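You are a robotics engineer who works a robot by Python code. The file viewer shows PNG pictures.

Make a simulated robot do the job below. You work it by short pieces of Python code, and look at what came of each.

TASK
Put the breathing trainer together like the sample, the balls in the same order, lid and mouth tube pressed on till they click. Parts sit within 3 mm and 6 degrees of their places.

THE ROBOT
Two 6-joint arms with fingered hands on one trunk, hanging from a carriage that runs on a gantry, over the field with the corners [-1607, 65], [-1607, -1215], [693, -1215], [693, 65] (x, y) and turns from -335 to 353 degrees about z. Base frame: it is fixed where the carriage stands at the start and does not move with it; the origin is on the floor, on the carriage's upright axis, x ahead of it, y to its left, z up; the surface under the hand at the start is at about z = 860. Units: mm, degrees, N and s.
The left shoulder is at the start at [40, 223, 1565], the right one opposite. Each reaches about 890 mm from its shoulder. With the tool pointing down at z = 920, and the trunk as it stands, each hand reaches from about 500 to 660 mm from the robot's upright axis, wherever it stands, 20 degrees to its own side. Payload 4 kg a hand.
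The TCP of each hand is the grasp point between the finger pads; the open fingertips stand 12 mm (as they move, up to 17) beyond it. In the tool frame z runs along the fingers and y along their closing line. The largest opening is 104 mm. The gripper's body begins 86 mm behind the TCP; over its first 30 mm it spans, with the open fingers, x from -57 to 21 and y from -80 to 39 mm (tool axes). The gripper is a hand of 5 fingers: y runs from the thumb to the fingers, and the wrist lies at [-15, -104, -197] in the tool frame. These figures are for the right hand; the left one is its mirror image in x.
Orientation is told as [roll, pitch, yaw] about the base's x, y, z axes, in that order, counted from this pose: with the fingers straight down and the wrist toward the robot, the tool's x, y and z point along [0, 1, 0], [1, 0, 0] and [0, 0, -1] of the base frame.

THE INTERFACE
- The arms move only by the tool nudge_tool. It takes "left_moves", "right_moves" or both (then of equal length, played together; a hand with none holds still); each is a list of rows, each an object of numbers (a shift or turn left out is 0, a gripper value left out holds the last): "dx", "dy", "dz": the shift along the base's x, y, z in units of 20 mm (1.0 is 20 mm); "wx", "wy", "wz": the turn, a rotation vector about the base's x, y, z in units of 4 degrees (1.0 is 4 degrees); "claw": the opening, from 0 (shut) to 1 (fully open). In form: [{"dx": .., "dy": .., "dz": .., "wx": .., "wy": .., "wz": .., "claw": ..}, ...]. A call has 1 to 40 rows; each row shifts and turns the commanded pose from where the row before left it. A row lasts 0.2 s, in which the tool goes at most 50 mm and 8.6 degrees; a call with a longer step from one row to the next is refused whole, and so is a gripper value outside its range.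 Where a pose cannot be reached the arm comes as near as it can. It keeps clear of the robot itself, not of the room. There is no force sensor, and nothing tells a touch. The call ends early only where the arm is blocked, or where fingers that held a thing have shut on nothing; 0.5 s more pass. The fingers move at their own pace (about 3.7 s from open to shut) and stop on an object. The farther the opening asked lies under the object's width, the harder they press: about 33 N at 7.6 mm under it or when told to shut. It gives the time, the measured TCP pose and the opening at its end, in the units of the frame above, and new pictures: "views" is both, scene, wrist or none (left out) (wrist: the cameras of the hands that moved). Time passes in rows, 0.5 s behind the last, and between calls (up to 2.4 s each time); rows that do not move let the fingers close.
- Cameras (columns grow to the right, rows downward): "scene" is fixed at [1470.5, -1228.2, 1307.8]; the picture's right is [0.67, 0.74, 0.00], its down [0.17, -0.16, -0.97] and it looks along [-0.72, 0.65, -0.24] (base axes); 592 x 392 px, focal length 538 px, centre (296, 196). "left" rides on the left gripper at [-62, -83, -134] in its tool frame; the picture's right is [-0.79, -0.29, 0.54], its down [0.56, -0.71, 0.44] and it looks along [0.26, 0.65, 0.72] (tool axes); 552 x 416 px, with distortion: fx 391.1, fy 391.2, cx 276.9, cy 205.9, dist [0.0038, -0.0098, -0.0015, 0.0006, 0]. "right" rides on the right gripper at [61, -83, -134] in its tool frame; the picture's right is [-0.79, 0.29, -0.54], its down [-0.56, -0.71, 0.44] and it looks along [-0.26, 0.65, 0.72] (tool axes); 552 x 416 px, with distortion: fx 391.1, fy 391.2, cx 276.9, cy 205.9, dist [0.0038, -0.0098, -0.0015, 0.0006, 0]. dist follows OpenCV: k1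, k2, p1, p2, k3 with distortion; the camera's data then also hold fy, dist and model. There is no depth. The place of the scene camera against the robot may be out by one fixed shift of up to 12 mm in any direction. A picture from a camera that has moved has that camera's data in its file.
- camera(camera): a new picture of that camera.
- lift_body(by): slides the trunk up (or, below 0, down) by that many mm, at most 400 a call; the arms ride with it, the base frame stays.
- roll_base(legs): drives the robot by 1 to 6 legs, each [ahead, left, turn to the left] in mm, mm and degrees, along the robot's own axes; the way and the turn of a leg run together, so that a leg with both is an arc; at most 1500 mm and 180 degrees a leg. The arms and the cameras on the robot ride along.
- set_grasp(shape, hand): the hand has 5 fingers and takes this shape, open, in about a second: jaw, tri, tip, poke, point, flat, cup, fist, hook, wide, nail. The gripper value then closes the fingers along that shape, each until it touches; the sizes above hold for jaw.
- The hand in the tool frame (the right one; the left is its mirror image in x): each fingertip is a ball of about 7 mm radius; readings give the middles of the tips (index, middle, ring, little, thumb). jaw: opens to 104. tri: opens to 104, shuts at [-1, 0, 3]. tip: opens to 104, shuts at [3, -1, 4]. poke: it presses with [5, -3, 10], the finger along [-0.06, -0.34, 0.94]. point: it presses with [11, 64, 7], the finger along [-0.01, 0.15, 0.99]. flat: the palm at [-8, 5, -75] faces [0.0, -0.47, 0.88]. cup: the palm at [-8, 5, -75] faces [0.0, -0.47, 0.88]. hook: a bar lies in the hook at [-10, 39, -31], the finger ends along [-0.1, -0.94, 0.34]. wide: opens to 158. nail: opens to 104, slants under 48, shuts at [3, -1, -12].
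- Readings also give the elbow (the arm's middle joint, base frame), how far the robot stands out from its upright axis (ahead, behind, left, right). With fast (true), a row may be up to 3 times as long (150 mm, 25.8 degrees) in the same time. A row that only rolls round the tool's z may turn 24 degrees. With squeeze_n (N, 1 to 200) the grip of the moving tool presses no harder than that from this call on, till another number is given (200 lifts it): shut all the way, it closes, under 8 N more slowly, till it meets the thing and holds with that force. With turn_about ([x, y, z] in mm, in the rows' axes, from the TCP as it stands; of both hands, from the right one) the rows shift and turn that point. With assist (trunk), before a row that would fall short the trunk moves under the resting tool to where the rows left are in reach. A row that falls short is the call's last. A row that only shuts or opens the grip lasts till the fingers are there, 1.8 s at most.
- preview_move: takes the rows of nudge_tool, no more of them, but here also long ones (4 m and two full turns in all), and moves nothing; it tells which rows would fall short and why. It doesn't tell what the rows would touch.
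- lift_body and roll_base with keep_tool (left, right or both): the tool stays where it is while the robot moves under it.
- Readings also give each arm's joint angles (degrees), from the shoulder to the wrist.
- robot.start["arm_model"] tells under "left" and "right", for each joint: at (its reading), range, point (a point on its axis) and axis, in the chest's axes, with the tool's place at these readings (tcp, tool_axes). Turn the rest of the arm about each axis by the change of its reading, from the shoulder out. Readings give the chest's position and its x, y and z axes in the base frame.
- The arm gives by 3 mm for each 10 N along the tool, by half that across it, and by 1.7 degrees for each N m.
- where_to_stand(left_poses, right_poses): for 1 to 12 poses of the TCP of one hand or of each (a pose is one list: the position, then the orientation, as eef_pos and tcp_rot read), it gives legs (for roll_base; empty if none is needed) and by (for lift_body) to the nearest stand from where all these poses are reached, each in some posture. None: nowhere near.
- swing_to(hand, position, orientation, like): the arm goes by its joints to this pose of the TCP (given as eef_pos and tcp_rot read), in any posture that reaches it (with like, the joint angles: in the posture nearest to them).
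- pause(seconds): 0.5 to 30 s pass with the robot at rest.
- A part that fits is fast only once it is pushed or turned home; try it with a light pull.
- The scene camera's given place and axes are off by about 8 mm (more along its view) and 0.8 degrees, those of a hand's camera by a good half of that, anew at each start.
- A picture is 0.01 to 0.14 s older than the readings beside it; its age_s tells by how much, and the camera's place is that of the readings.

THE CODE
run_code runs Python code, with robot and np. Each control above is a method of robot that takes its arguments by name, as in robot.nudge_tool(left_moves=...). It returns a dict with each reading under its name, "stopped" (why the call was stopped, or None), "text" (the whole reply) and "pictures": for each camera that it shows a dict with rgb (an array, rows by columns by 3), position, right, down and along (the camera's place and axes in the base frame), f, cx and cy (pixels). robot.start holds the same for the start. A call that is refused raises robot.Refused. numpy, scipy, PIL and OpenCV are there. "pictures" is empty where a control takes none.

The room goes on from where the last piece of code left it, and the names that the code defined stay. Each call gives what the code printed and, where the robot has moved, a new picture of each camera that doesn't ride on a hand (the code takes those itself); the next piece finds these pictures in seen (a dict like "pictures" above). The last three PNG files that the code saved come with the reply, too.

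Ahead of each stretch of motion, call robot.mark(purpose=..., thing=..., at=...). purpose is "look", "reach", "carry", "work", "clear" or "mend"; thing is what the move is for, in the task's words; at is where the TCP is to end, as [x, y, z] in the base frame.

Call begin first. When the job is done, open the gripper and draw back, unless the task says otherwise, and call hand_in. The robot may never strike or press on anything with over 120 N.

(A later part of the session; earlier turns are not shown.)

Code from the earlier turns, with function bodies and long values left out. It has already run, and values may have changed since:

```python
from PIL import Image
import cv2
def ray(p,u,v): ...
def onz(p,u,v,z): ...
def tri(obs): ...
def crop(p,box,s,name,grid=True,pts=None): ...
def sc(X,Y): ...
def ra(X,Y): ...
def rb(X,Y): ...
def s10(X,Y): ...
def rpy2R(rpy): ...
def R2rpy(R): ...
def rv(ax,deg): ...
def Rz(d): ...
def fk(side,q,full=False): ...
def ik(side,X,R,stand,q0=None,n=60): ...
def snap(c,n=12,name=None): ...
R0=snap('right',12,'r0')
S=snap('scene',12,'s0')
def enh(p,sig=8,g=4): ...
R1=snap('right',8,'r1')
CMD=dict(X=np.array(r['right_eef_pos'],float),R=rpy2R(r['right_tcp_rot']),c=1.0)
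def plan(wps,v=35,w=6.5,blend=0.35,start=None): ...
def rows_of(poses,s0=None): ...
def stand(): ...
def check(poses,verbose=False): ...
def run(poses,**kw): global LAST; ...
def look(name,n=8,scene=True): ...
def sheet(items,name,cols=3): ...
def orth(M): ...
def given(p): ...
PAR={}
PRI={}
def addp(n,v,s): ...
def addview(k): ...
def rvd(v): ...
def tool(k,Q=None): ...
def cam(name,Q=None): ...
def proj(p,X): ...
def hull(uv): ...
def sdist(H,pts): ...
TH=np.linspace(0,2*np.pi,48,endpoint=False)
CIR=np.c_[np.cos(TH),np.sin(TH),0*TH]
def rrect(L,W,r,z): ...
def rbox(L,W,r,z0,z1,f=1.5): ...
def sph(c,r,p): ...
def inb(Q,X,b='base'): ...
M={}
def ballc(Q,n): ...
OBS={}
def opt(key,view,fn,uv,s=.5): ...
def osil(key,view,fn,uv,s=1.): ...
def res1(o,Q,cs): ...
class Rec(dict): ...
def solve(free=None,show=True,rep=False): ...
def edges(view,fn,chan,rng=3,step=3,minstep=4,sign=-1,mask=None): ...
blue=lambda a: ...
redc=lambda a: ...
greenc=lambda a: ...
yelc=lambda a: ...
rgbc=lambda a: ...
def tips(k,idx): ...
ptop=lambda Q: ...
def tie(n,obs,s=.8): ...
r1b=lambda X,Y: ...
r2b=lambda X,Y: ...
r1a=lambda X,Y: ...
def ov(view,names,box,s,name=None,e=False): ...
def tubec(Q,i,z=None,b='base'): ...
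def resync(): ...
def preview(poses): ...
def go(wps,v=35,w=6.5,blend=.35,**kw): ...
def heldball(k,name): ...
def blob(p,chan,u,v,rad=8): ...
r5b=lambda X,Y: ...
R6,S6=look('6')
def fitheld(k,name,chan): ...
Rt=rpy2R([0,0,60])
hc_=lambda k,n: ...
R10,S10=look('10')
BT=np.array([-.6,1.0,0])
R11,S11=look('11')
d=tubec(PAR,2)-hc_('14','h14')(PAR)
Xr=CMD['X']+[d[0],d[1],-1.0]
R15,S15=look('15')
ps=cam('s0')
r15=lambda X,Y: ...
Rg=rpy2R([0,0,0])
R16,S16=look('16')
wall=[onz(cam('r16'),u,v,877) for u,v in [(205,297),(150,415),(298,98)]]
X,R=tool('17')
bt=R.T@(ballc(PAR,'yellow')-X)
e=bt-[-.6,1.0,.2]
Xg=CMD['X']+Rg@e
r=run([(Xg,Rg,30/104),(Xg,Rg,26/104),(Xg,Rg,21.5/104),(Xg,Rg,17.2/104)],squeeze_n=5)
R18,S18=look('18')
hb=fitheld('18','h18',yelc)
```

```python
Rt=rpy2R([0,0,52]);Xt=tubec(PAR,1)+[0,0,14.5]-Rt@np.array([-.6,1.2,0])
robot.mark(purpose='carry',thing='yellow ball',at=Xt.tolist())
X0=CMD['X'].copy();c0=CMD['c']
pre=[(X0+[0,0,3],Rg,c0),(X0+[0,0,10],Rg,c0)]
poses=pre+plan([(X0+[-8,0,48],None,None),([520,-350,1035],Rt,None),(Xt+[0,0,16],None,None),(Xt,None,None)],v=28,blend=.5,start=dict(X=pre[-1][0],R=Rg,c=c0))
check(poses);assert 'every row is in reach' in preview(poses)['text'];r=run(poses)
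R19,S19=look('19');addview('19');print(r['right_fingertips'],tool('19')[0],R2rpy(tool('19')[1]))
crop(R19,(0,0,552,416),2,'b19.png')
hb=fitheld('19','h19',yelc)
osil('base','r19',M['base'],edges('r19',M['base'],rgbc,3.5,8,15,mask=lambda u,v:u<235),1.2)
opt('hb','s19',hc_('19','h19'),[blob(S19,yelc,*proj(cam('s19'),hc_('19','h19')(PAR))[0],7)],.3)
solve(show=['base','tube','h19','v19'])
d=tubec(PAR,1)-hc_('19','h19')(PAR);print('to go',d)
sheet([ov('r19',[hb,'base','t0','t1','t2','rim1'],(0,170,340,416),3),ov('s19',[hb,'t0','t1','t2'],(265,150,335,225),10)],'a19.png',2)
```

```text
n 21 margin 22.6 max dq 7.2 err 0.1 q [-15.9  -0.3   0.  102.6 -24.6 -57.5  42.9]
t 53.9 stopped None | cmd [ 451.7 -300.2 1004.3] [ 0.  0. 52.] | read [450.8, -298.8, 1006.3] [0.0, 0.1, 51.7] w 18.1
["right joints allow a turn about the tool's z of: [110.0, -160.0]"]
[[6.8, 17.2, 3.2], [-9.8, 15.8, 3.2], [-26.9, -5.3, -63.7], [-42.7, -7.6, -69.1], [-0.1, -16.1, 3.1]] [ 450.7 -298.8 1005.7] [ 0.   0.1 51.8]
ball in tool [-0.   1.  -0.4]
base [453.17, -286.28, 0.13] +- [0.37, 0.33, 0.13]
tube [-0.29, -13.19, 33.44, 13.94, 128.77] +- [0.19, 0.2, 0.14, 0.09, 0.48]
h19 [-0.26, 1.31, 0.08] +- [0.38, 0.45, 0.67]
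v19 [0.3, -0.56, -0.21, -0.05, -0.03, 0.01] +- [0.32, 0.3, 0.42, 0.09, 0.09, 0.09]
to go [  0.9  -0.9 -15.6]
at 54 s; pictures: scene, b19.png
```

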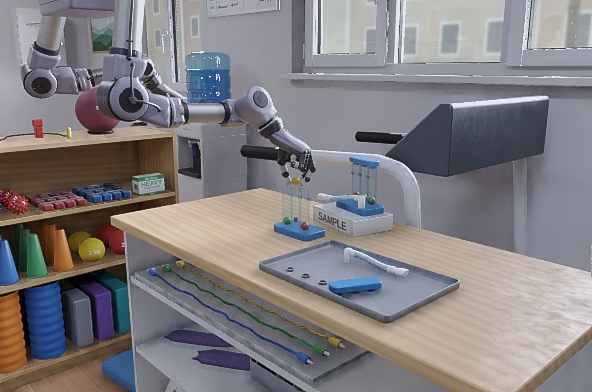

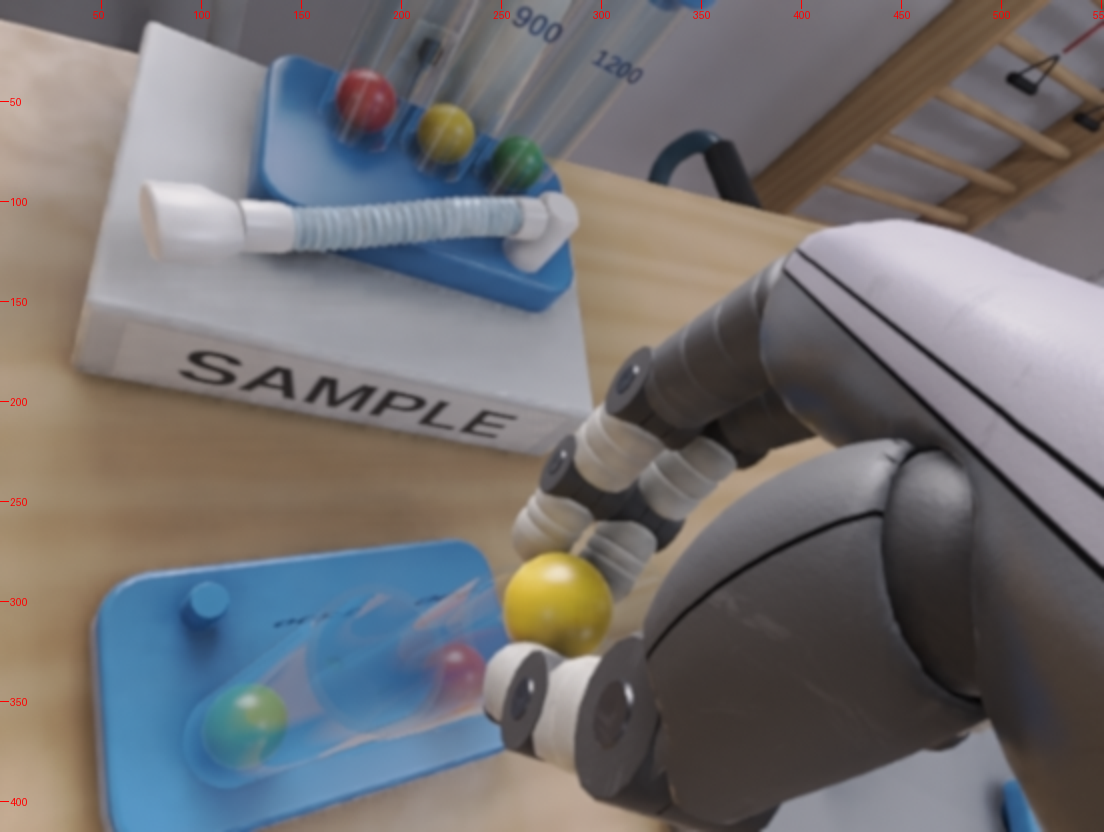

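```python
Xr=CMD['X']+[d[0],d[1],-1.5]
r=run([(Xr,Rt,CMD['c']),(Xr,Rt,CMD['c']),(Xr,Rt,22/104),(Xr,Rt,28/104)])
R20,S20=look('20');addview('20')
sheet([(R1,(285,5,385,105),6),(R10,(335,0,435,100),6),(S,(343,148,385,175),14),(S20,(265,175,335,245),8)],'a20.png',2)
crop(R16,(70,35,250,230),5,'b20.png');crop(R15,(30,10,300,180),5,'c20.png')
```

```text
t 55.7 stopped None | cmd [ 452.6 -301.1 1002.8] [ 0.  0. 52.] | read [451.3, -299.0, 1004.1] [0.1, 0.1, 51.7] w 28.1
["right joints allow a turn about the tool's z of: [110.0, -160.0]"]
at 56 s; pictures: scene, a20.png, b20.png, c20.png
```

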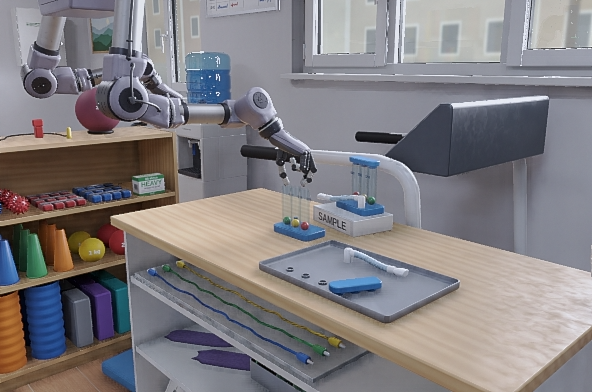

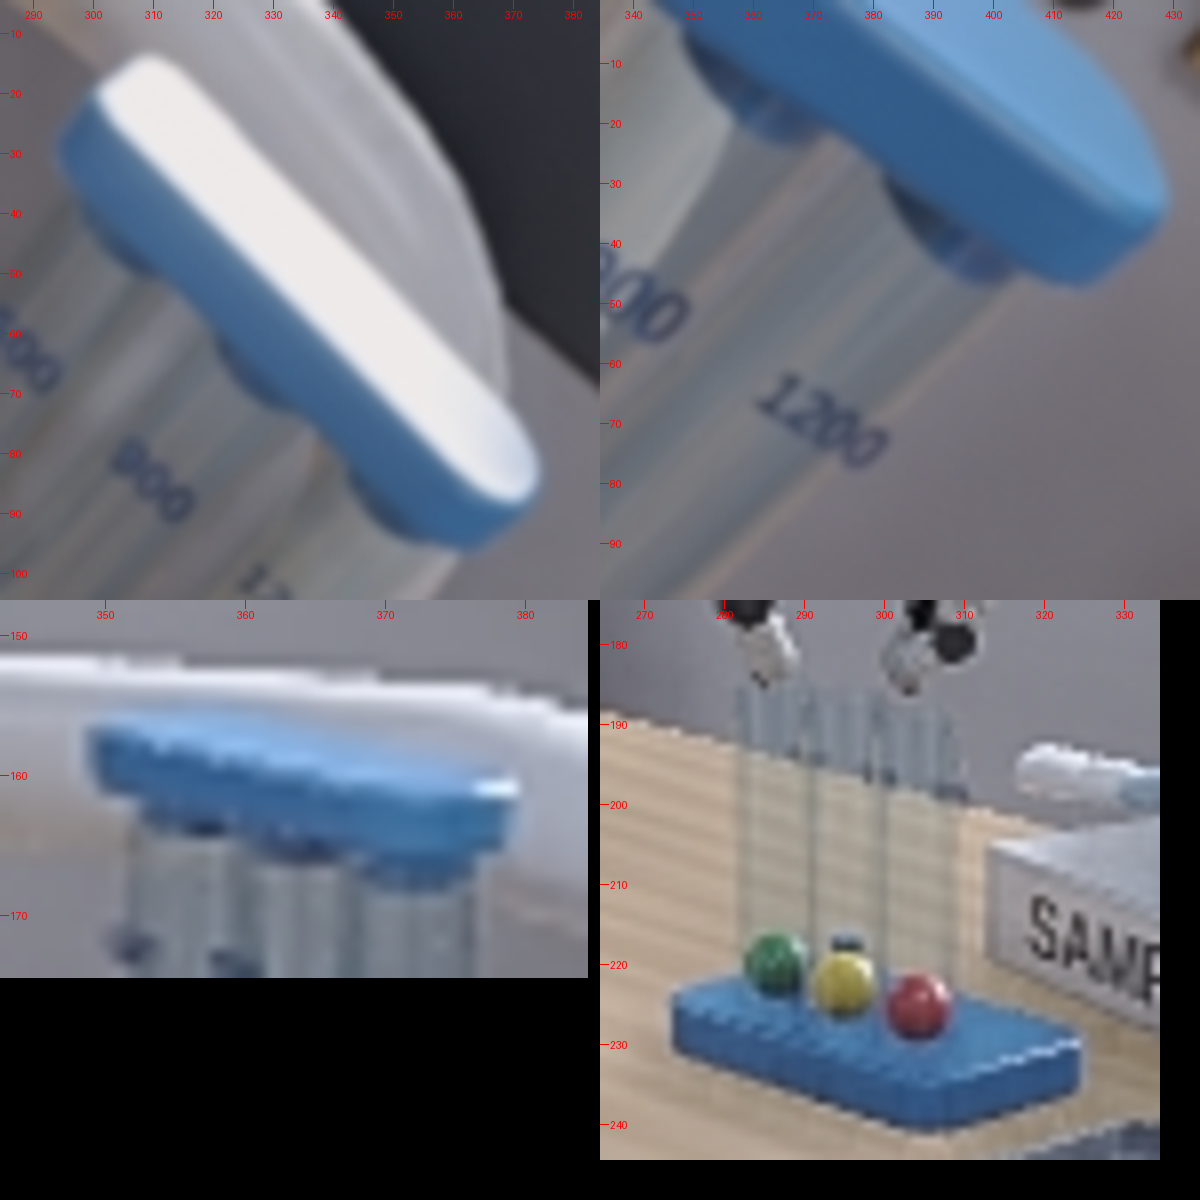

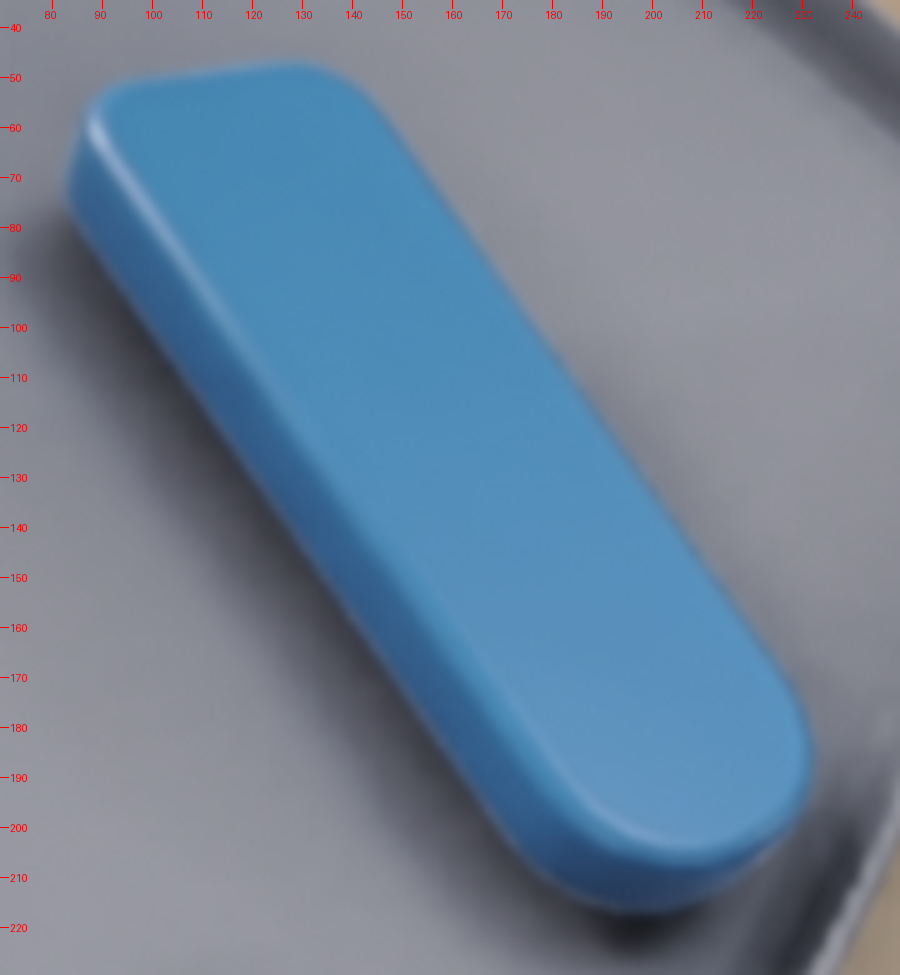

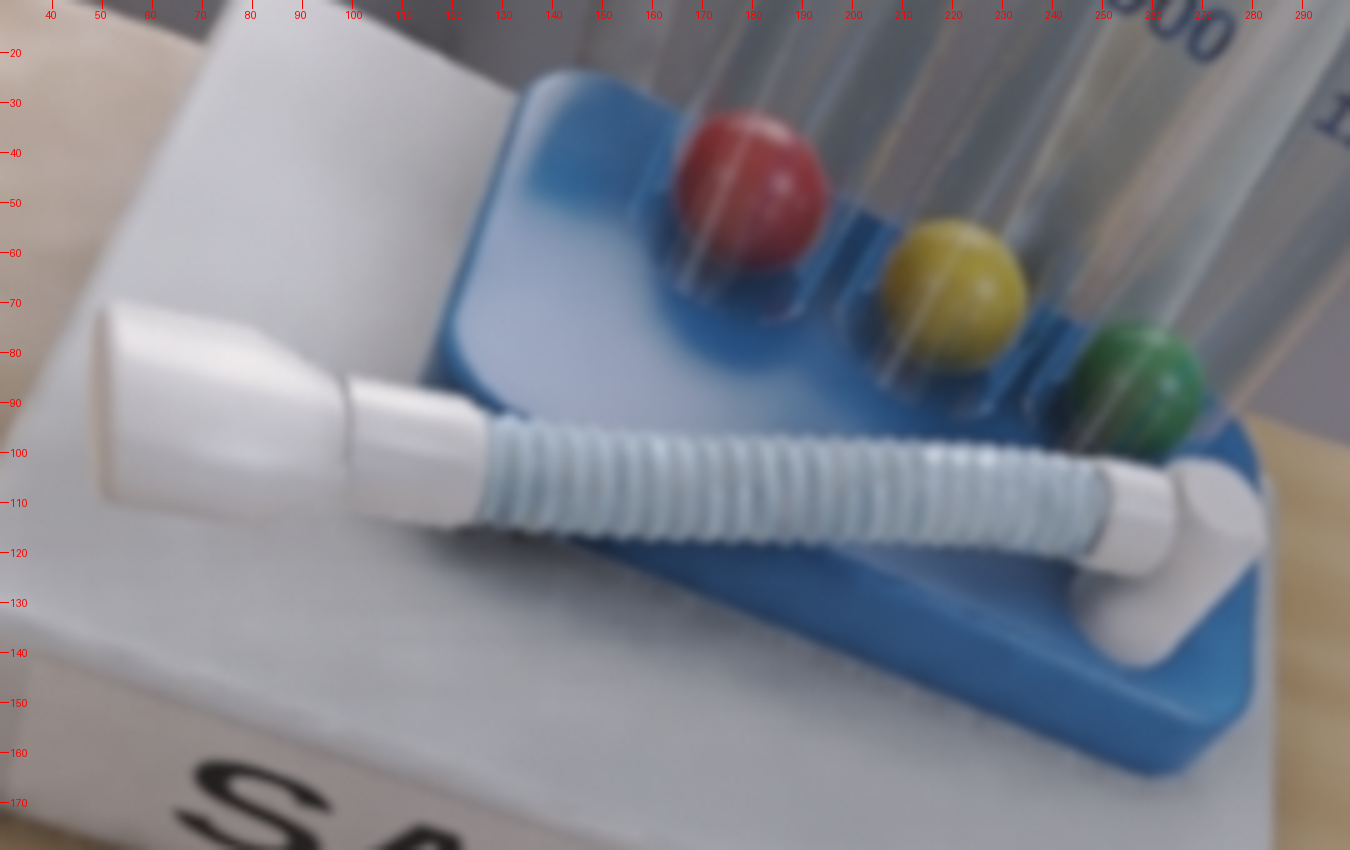

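```python
def rrect2(L,W,r1,r2,z):
    a=np.linspace(0,np.pi/2,9);o=[]
    for k,(sx,sy) in enumerate([(1,1),(-1,1),(-1,-1),(1,-1)]):
        r=r1 if sx>0 else r2
        o.append(np.c_[sx*(L/2-r)+r*np.cos(a+k*np.pi/2),sy*(W/2-r)+r*np.sin(a+k*np.pi/2),0*a+z])
    return np.vstack(o)
def lidpts(Q,rad=None,f=1.5):
    L,W,H=Q['ld'];r1,r2=Q['lr'] if rad is None else rad
    return np.vstack([rrect2(L,W,r1,r2,0),rrect2(L,W,r1,r2,H-f),rrect2(L-.6*f,W-.6*f,r1-.3*f,r2-.3*f,H-.3*f),rrect2(L-2*f,W-2*f,r1-f,r2-f,H)])
addp('ld',[110,34,12],10);addp('lr',[9,14],5);addp('slr',[11,11],5)
a=onz(cam('r16'),110,49,885);b=onz(cam('r16'),212,205,885);print(a,b)
addp('lid',[*(a+b)[:2]/2,872,np.degrees(np.arctan2(*(a-b)[1::-1]))],30)
M['lid']=lambda Q,p:lidpts(Q)@Rz(Q['lid'][3]).T+Q['lid'][:3]
addp('slid',[0,0,0],3)
# lid +x end = 600 end in the work base's axes
M['slid']=lambda Q,p:(lidpts(Q,Q['slr'])+Q['slid'])@Rz(Q['samp'][2]+180).T+tubec(Q,1,b='samp')
r16=lambda X,Y:(70+X/5-.5,35+Y/5-.5);c15=lambda X,Y:(30+X/5-.5,10+Y/5-.5)
osil('lid','r16',M['lid'],[r16(*q) for q in [(200,70),(300,60),(380,110),(600,400),(815,760),(740,870),(640,912),(500,835),(300,545),(66,185),(95,100)]])
osil('samp','r15',M['samp'],[c15(*q) for q in [(570,70),(480,205),(660,105),(850,200),(1060,310),(1257,640),(1155,775),(900,685),(650,585),(1220,745)]])
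solve(['lid','ld','lr','samp'],show=False)
for it in range(3):
    rg=[6,3,2][it]
    for v in ('r0','r16','r17','s0'): osil('lid',v,M['lid'],edges(v,M['lid'],blue,rg if v!='s0' else 2,{'r0':3,'s0':3}.get(v,9),12),1.2 if v[0]=='r' else .9)
    for v in ('r1','r10','r15','r20','s0'): osil('samp',v,M['samp'],edges(v,M['samp'],blue,rg if v!='s0' else 2,{'r1':4,'s0':3}.get(v,8),14),1.3 if v[0]=='r' else .9)
    for v in ('r10','r20'): osil('base',v,M['base'],edges(v,M['base'],rgbc,3,8,15,mask=lambda u,v:u<235),1.2)
    if it:
        for v in ('r1','r10','s0'): osil('slid',v,M['slid'],edges(v,M['slid'],rgbc,3 if v!='s0' else 1.5,3,14),1.2 if v[0]=='r' else .9)
    solve(show=['hc','tz','base','bd','tube','lid','ld','lr','samp','slr','slid'] if it==2 else False)
sheet([ov('r16',['lid'],(70,35,250,230),3),ov('r1',['slid'],(285,5,385,105),6),ov('r10',['slid'],(335,0,435,100),6),ov('s0',['lid'],(320,260,390,305),8),ov('r15',['samp'],(100,10,300,180),3),ov('s0',['slid','samp'],(325,145,395,220),8)],'a21.png',3)
```

```text
[ 832.9 -426.   885. ] [ 784.1 -514.7  885. ]
hc [3.18, 7.39, 2.04, 0.09, 0.28, -0.07] +- [0.39, 0.36, 0.44, 0.08, 0.08, 0.08]
tz [861.22] +- [0.45]
base [452.83, -286.25, 0.18] +- [0.34, 0.3, 0.12]
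bd [134.65, 79.06, 14.9, 17.73] +- [0.28, 0.19, 0.3, 0.28]
tube [-0.28, -13.17, 33.51, 13.95, 128.65] +- [0.19, 0.19, 0.14, 0.09, 0.45]
lid [811.83, -472.02, 872.14, 63.98] +- [0.64, 0.48, 0.6, 0.23]
ld [103.82, 33.88, 12.73] +- [0.54, 0.41, 0.32]
lr [7.09, 15.43] +- [0.96, 0.83]
samp [508.36, -107.17, -11.36, 44.84] +- [0.53, 0.6, 0.3, 0.48]
slr [10.77, 14.25] +- [2.18, 1.52]
slid [0.59, 1.11, 0.74] +- [0.61, 0.96, 0.69]
at 56 s; pictures: a21.png
```

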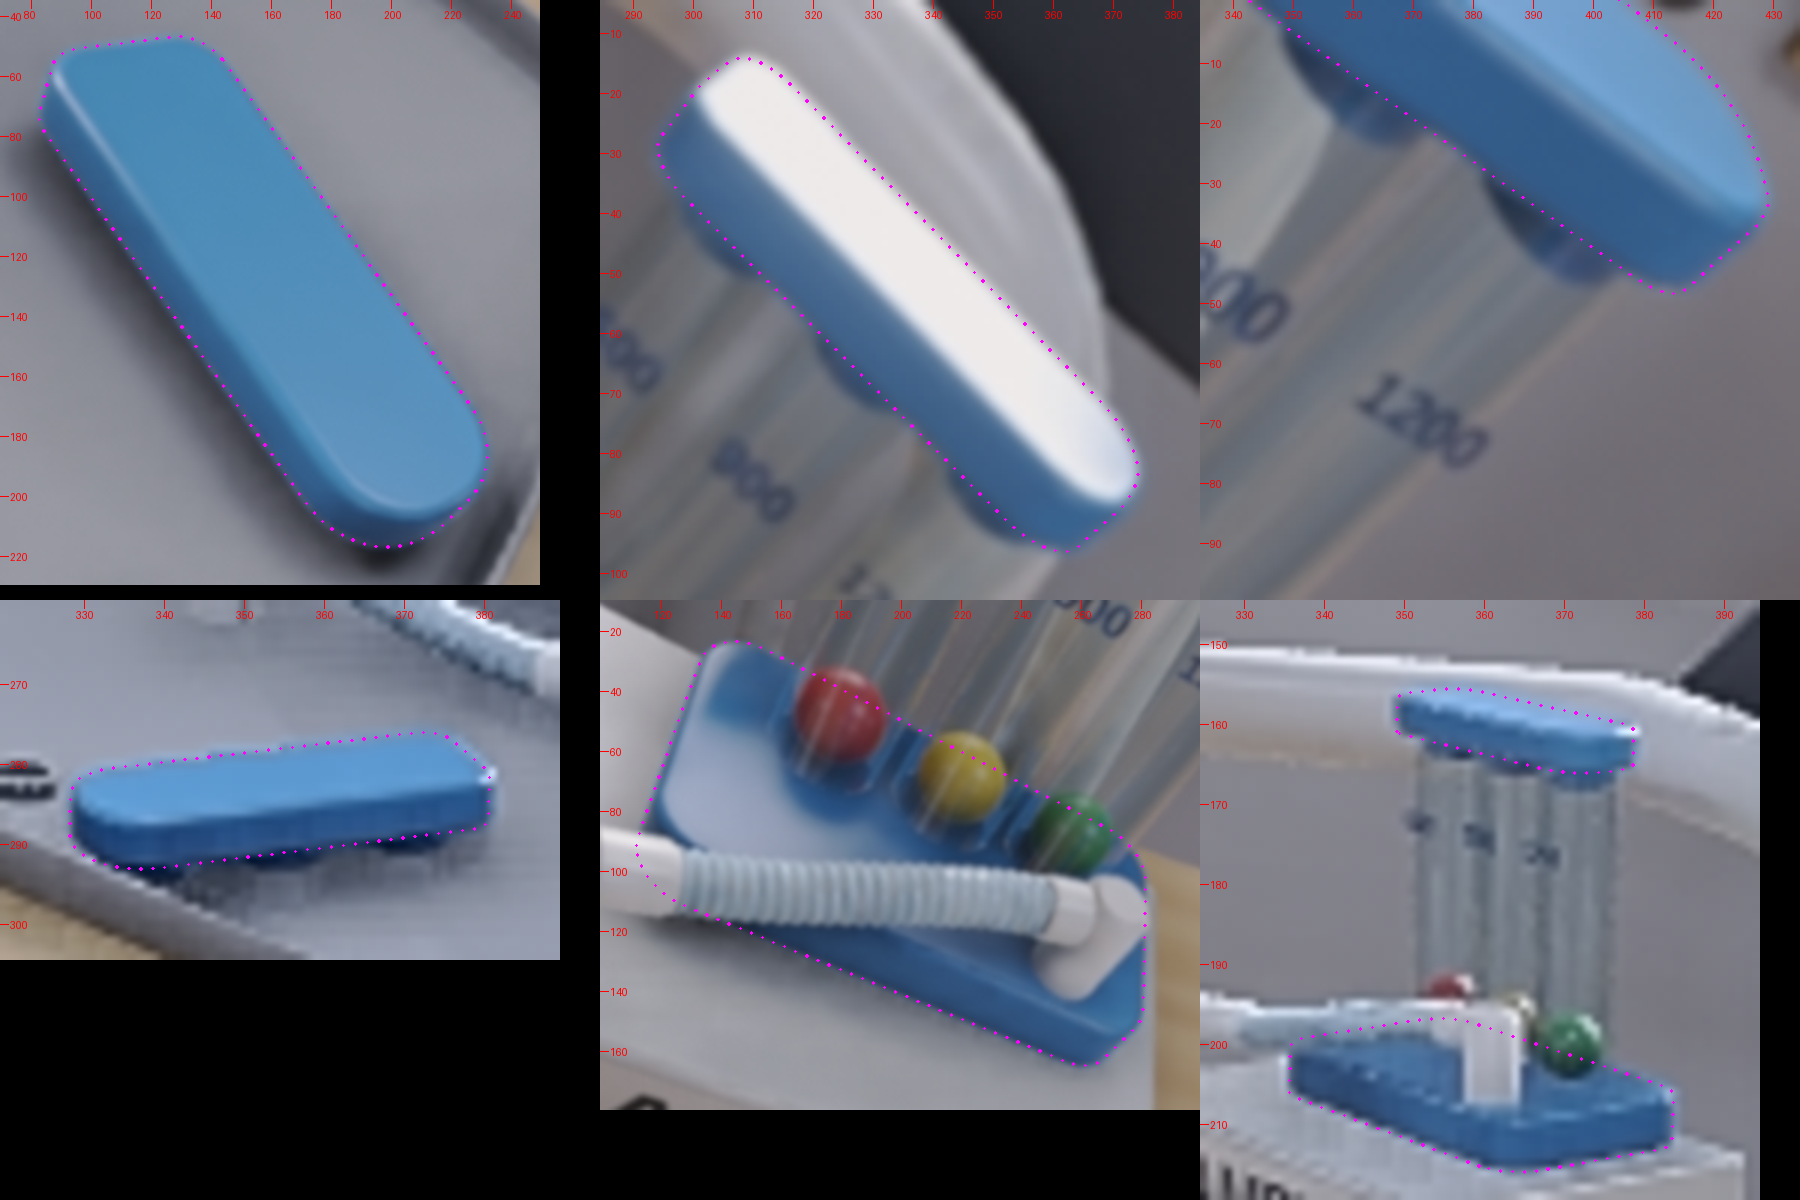

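```python
def rect(view,c,yaw,W=130,H=56,s=6):
    p=cam(view);xs,ys=np.meshgrid((np.arange(W*s)+.5)/s-W/2,H/2-(np.arange(H*s)+.5)/s)
    X=np.c_[xs.ravel(),ys.ravel(),0*xs.ravel()]@Rz(yaw).T+c;uv=proj(p,X).astype(np.float32)
    return cv2.remap(p['rgb'],uv[:,0].reshape(xs.shape),uv[:,1].reshape(xs.shape),cv2.INTER_CUBIC)
cl=PAR['lid'][:3]+[0,0,PAR['ld'][2]-.5];cs=tubec(PAR,1,b='samp')+Rz(PAR['samp'][2]+180)@PAR['slid']+[0,0,PAR['ld'][2]-.5]
A=np.vstack([rect(v,cl,PAR['lid'][3]) for v in ('r16','r0','s0')]);B=np.vstack([rect(v,cs,PAR['samp'][2]+180) for v in ('r1','r10','s0')])
Image.fromarray(np.hstack([A,B])).save('a22.png')
keep={k:PAR[k].copy() for k in ('slr','slid')}
for hyp in ([7.1,15.4],[15.4,7.1]):
    PAR['slr']=np.array(hyp);solve(['slid'],rep=True)
    print(hyp,sum((res1(OBS['slid',v],PAR,{})**2).sum() for v in ('r1','r10','s0')))
PAR.update(keep)
```

```text
slid [0.14, 1.1, 0.72] +- [0.3, 0.55, 0.24]
{('slid', 'r1'): 0.81, ('slid', 'r10'): 0.64, ('slid', 's0'): 0.76}
[7.1, 15.4] 50.50784300530198
slid [2.0, -0.2, 0.25] +- [0.33, 0.57, 0.25]
{('slid', 'r1'): 0.92, ('slid', 'r10'): 0.98, ('slid', 's0'): 0.86}
[15.4, 7.1] 77.19181580215785
at 56 s; pictures: a22.png
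```

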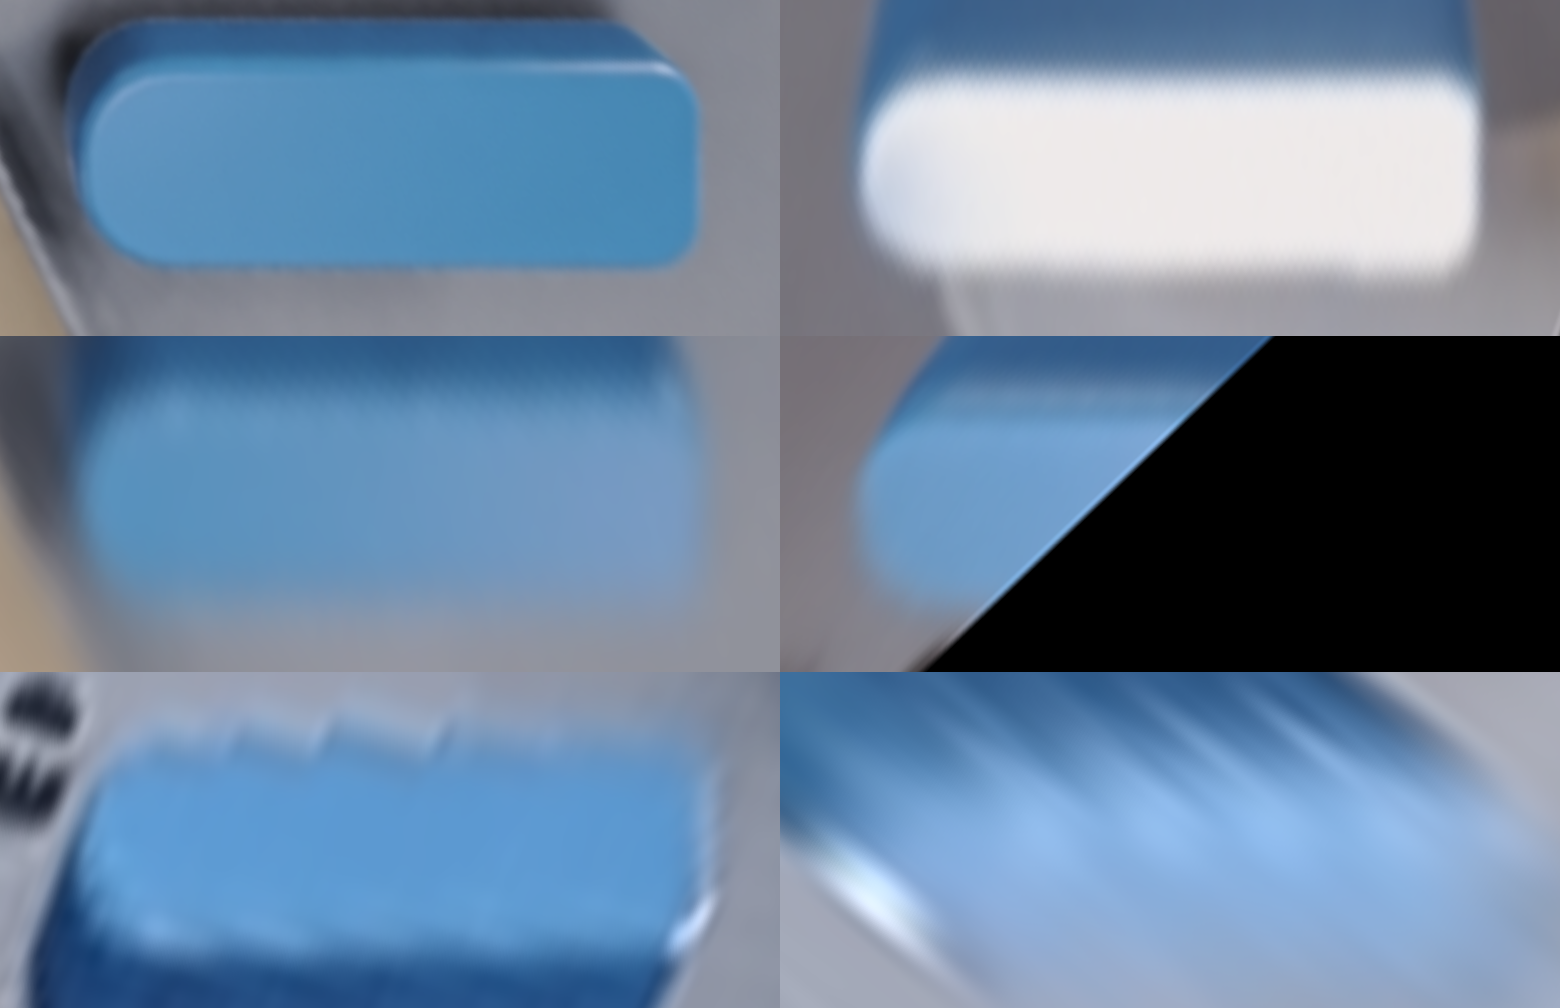

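```python
PRI['slr']=(PAR['lr'].copy(),np.array([.5,.5]))
sheet([(R11,(310,10,430,80),8),(R6,(330,80,450,150),8),(R1,(170,72,320,172),6),(R0,(235,30,315,110),8)],'a23.png',2)
crop(R20,(50,70,310,170),6,'b23.png');crop(R10,(150,80,360,180),7,'c23.png')
```

```text
at 56 s; pictures: a23.png, b23.png, c23.png
```

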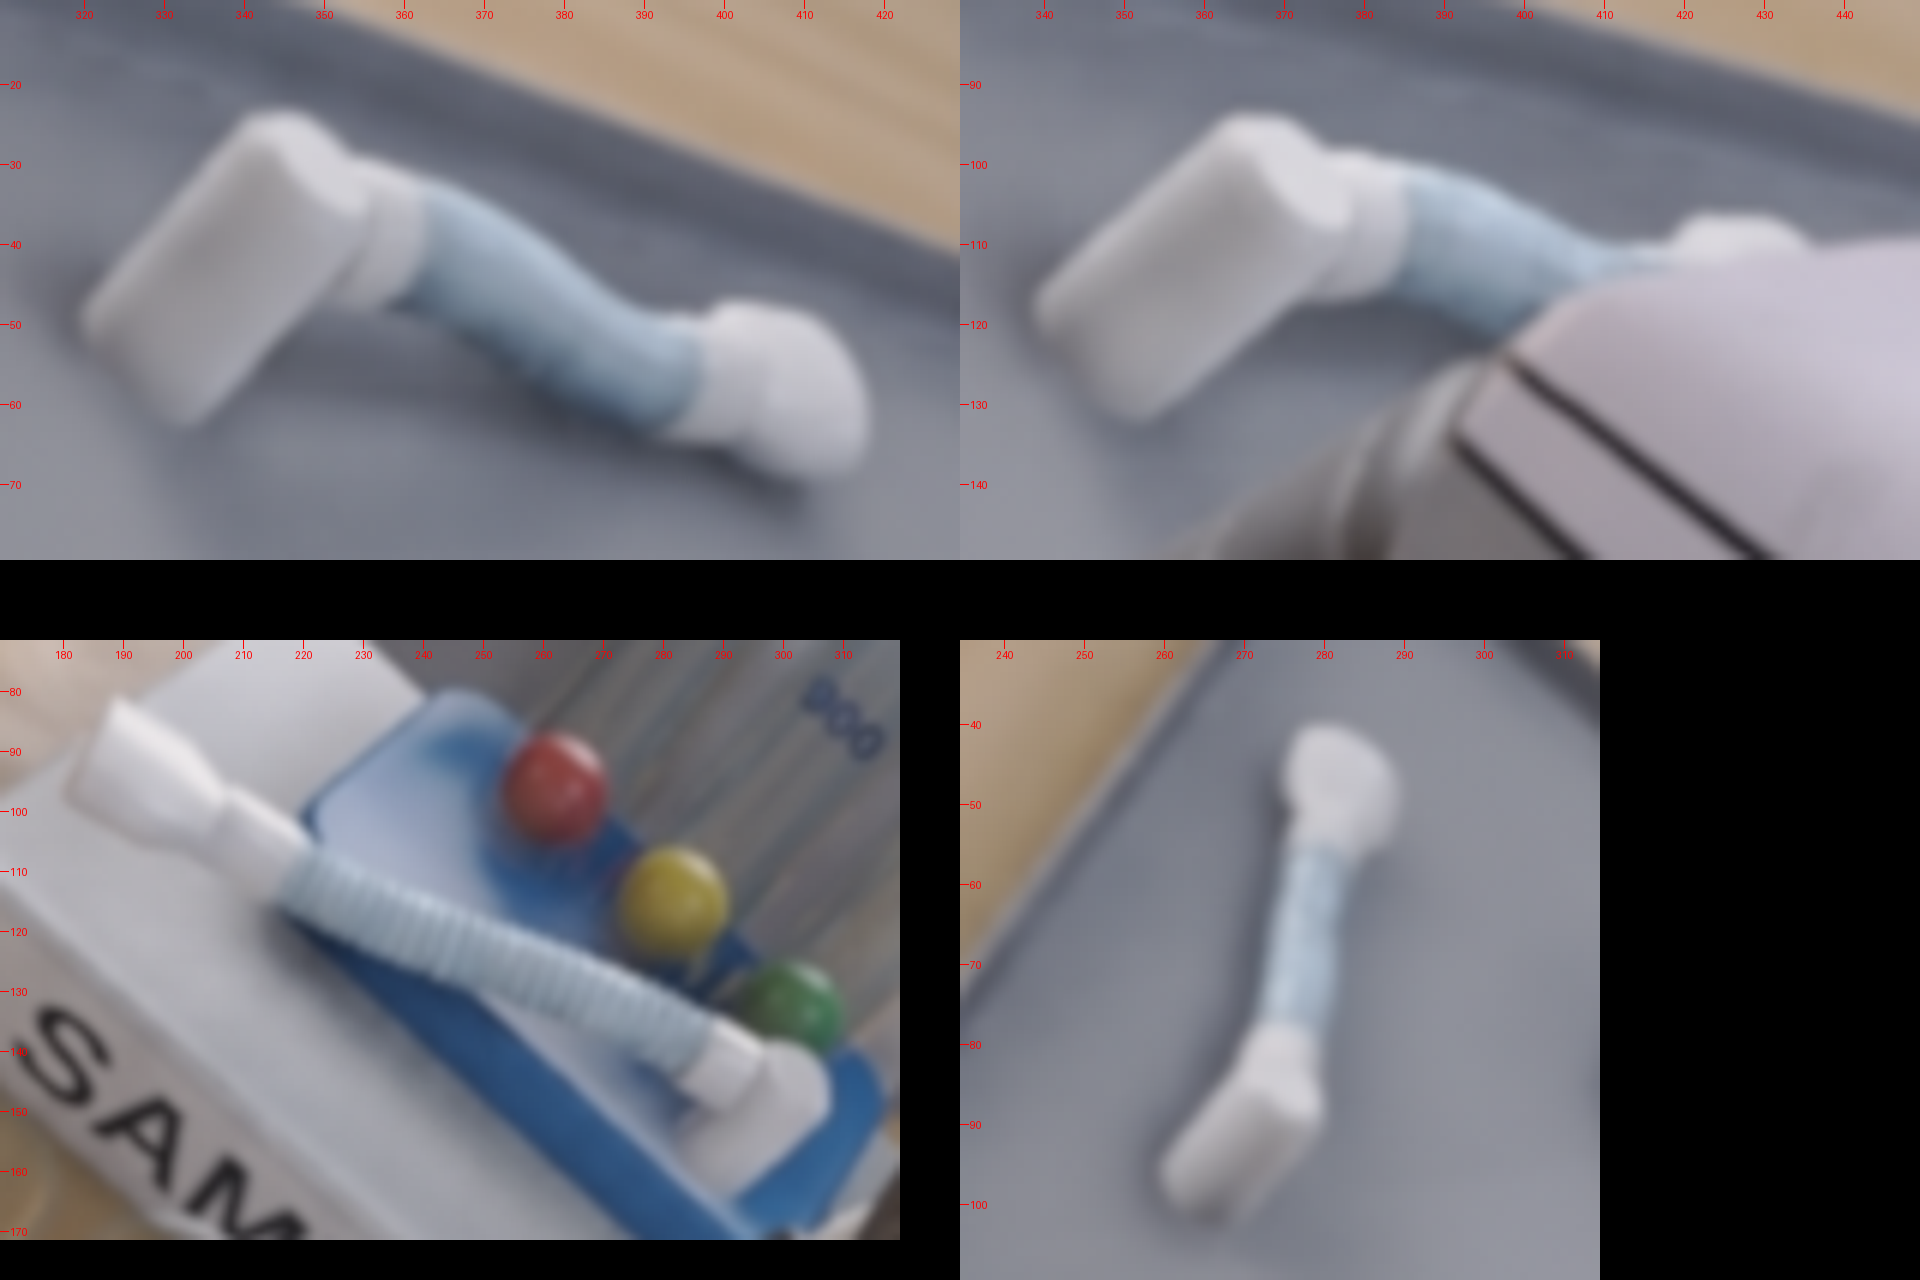

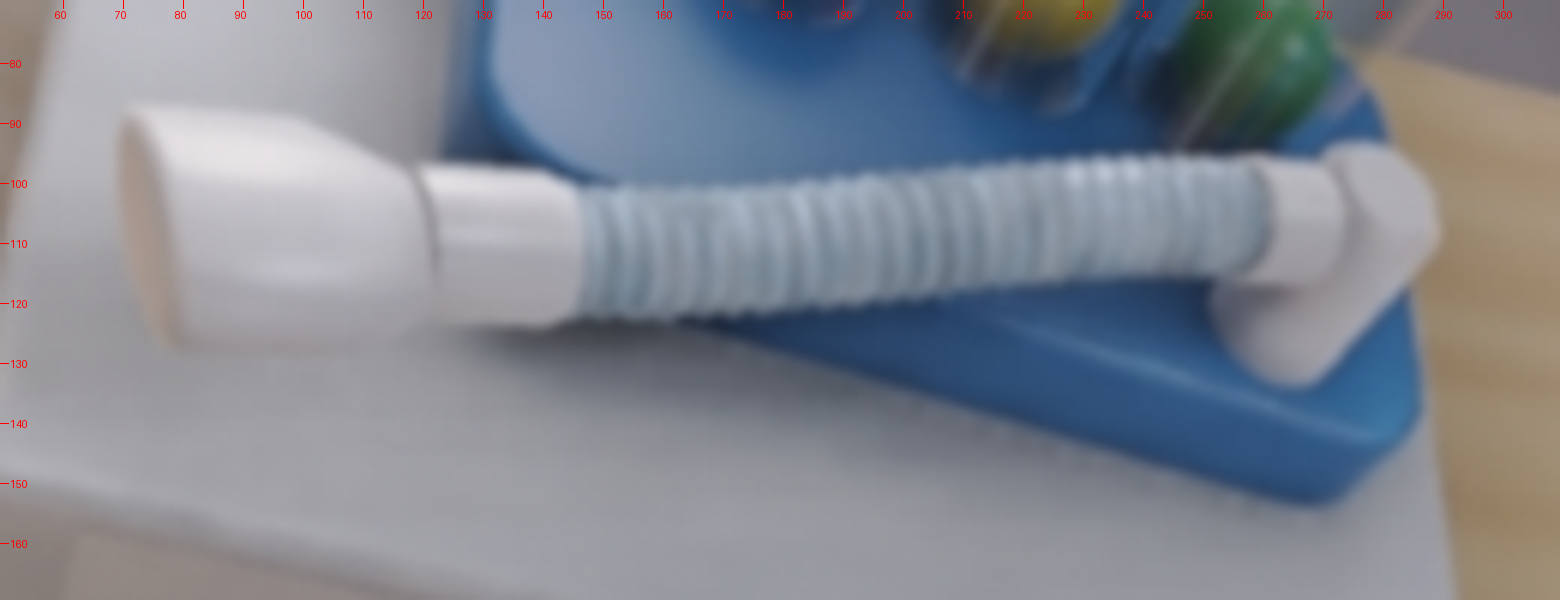

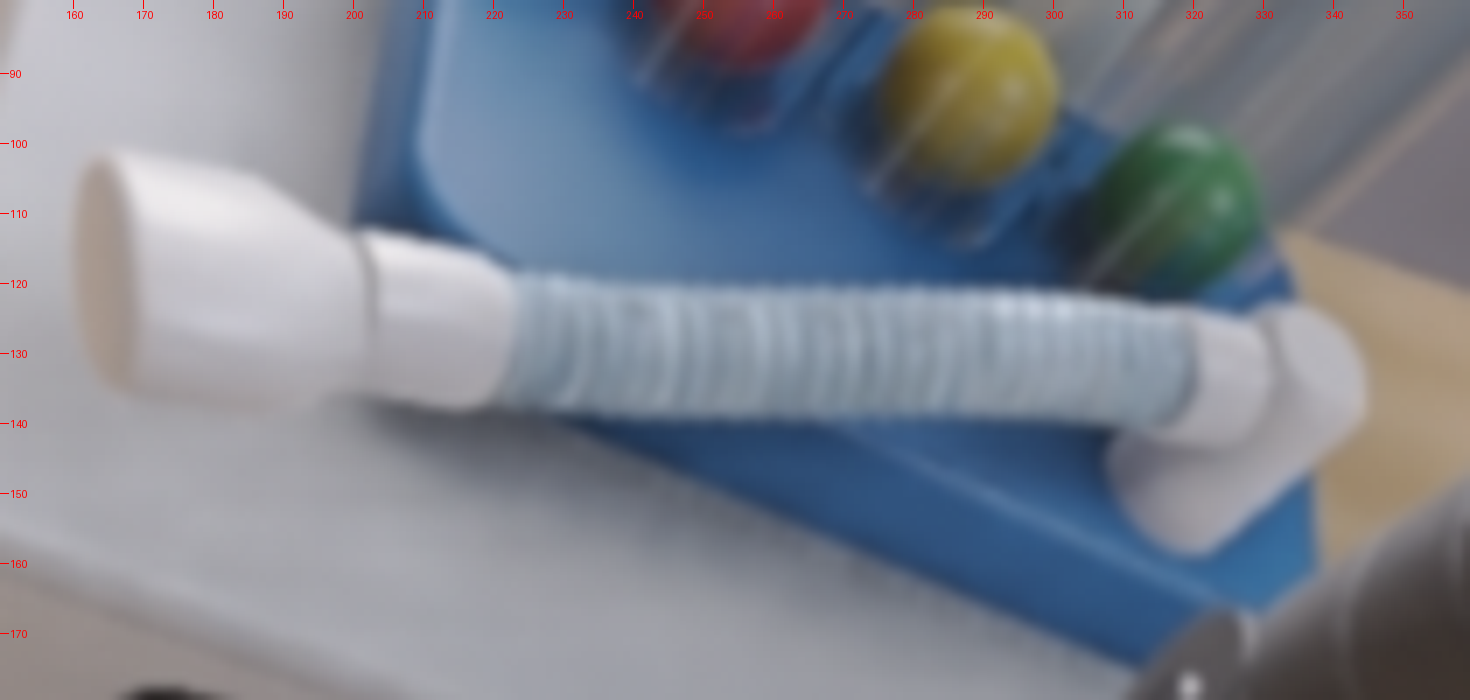

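```python
addp('sk',[18,5,33],4);addp('hj',[20,25,105,9,152],10);addp('mp',[13.5,8],2)
addp('mt',[690,-355,864,8.5],20);addp('mtp',[0,0],[.5,1.5]);addp('smt',[16,0],[10,1.5])
def F_tray(Q): return Q['mt'][:3],Rz(Q['mt'][3])@rvd(np.r_[Q['mtp'],0])
def F_samp(Q): return inb(Q,[-Q['port'][0],-Q['port'][1],Q['bd'][3]+Q['smt'][1]],'samp'),Rz(Q['samp'][2]+180+Q['smt'][0])
def tf(F,Q,X): o,R=F(Q);return o+np.array(X,float)@R.T
def skpts(Q): a,r,h=Q['sk'];return rbox(a,a,r,0,h,1.2)
def mppts(Q):
    x,z=Q['hj'][4],Q['hj'][3];a,b=Q['mp'];E=lambda x,a,b:np.c_[0*TH+x,a*CIR[:,0],z+b*CIR[:,1]]
    return np.vstack([E(x,a,b),E(x-17,a,b),E(x-30,8,8)])
JP=dict(J1=lambda Q:[Q['hj'][0],0,Q['hj'][1]],J2=lambda Q:[Q['hj'][2],0,Q['hj'][3]],E=lambda Q:[Q['hj'][4],0,Q['hj'][3]])
for n,F in (('t',F_tray),('s',F_samp)):
    M['sk'+n]=lambda Q,p,F=F:tf(F,Q,skpts(Q));M['mp'+n]=lambda Q,p,F=F:tf(F,Q,mppts(Q))
def Z(x0,y0,s): return lambda X,Y:(x0+X/s-.5,y0+Y/s-.5)
def mobs(n,F,v,z,pts,sk=None,mp=None):
    for k,q in pts.items(): opt(k+n,v,lambda Q,k=k:tf(F,Q,JP[k](Q)),[z(*q)],1. if v[0]=='r' else .6)
    if sk: osil('sk'+n,v,M['sk'+n],[z(*q) for q in sk],.7)
    if mp: osil('mp'+n,v,M['mp'+n],[z(*q) for q in mp],.8)
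mobs('s',F_samp,'r20',Z(50,70,6),dict(E=(150,232),J2=(568,254),J1=(1248,218)),[(1365,141),(1410,160),(1442,225),(1385,320),(1300,388),(1245,365),(1210,305)],[(140,102),(290,115),(117,150),(190,352),(320,355)])
mobs('s',F_samp,'r10',Z(150,80,7),dict(E=(104,273),J2=(490,338),J1=(1168,370)),[(1290,302),(1340,330),(1368,390),(1290,485),(1195,556),(1135,520),(1108,465)],[(110,149),(250,173),(73,250),(140,398),(270,414)])
mobs('s',F_samp,'r15',Z(30,10,5),dict(E=(101,402),J2=(478,469),J1=(1092,508)),[(1200,458),(1245,478),(1266,530),(1215,610),(1140,668),(1092,645),(1070,595)],[(110,299),(245,325),(110,505),(240,524)])
mobs('s',F_samp,'r1',Z(170,72,6),dict(E=(92,108),J2=(292,235),J1=(697,410)),[(785,400),(820,420),(832,458),(785,520),(728,560),(678,510)],[(118,56),(190,105),(62,150),(130,198)])
mobs('s',F_samp,'s0',Z(265,150,10),{},[(930,540),(1000,520),(965,585)],[(518,462),(555,430),(565,497)])
mobs('t',F_tray,'r11',Z(310,10,8),dict(J1=(423,242),J2=(672,376)),[(283,110),(240,125),(160,222),(82,318),(125,385),(185,427),(260,358),(330,135)],[(740,300),(800,310),(850,355),(869,415),(850,468),(810,482),(755,463)])
mobs('t',F_tray,'r6',Z(330,80,8),dict(J1=(438,226)),[(300,114),(255,128),(170,205),(73,302),(115,375),(180,421),(270,362),(350,132)],[(750,215),(800,215),(838,233)])
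mobs('t',F_tray,'r0',Z(235,30,8),{},[(200,525),(240,465),(228,570),(320,528),(362,465)],[(368,84),(415,105),(438,150),(325,125)])
mobs('t',F_tray,'s0',Z(320,235,12),dict(J1=(408,233),J2=(812,408),E=(1030,460)),[(286,200),(286,300),(330,337),(340,150),(393,300)],[(1067,430),(1000,394),(1010,498),(940,485)])
solve(show=['hc','tz','base','port','samp','sk','hj','mp','mt','mtp','smt','slid'])
print('plinth top corners',tri([(cam('r15'),283,219),(cam('r1'),*r1b(738,1062)),(cam('r0'),*ra(762,250)[1:])]),PAR['pl1'],PAR['pl2'])
print('plinth foot',[onz(cam('r14'),u,v,861.2) for u,v in [(16,168),(130,203),(255,240)]])
sheet([ov('r11',['skt','mpt'],(310,10,430,80),7),ov('r20',['sks','mps'],(50,70,310,170),3),ov('s0',['skt','mpt'],(330,235,420,285),9),ov('r0',['skt','mpt'],(235,30,315,110),6)],'a24.png',2)
```

```text
hc [3.33, 7.23, 2.07, 0.11, 0.32, -0.09] +- [0.37, 0.34, 0.43, 0.08, 0.07, 0.07]
tz [861.11] +- [0.44]
base [452.86, -286.21, 0.19] +- [0.34, 0.3, 0.11]
port [-40.06, 25.05, 5.59, 31.39] +- [0.18, 0.25, 0.21, 0.46]
samp [508.4, -107.28, -11.28, 45.1] +- [0.52, 0.54, 0.29, 0.45]
sk [18.84, 7.69, 29.52] +- [0.55, 0.98, 0.45]
hj [19.56, 23.41, 103.18, 8.12, 145.32] +- [0.55, 0.56, 0.54, 0.85, 0.44]
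mp [13.77, 7.23] +- [0.29, 0.59]
mt [690.74, -355.84, 863.84, 8.07] +- [0.69, 0.53, 0.67, 0.26]
mtp [0.21, 0.05] +- [0.47, 0.43]
smt [17.77, 0.2] +- [0.39, 0.45]
slid [0.4, 1.01, 0.68] +- [0.48, 0.84, 0.63]
plinth top corners (array([ 574.6, -204.2,  902.5]), [0.8, 0.8, 1.3]) [ 573.7 -205.3  903.5] [ 385.9 -168.1  904.6]
plinth foot [array([ 386.5, -169.6,  861.2]), array([ 462.1, -184.8,  861.2]), array([ 571.7, -205.8,  861.2])]
at 56 s; pictures: a24.png
```

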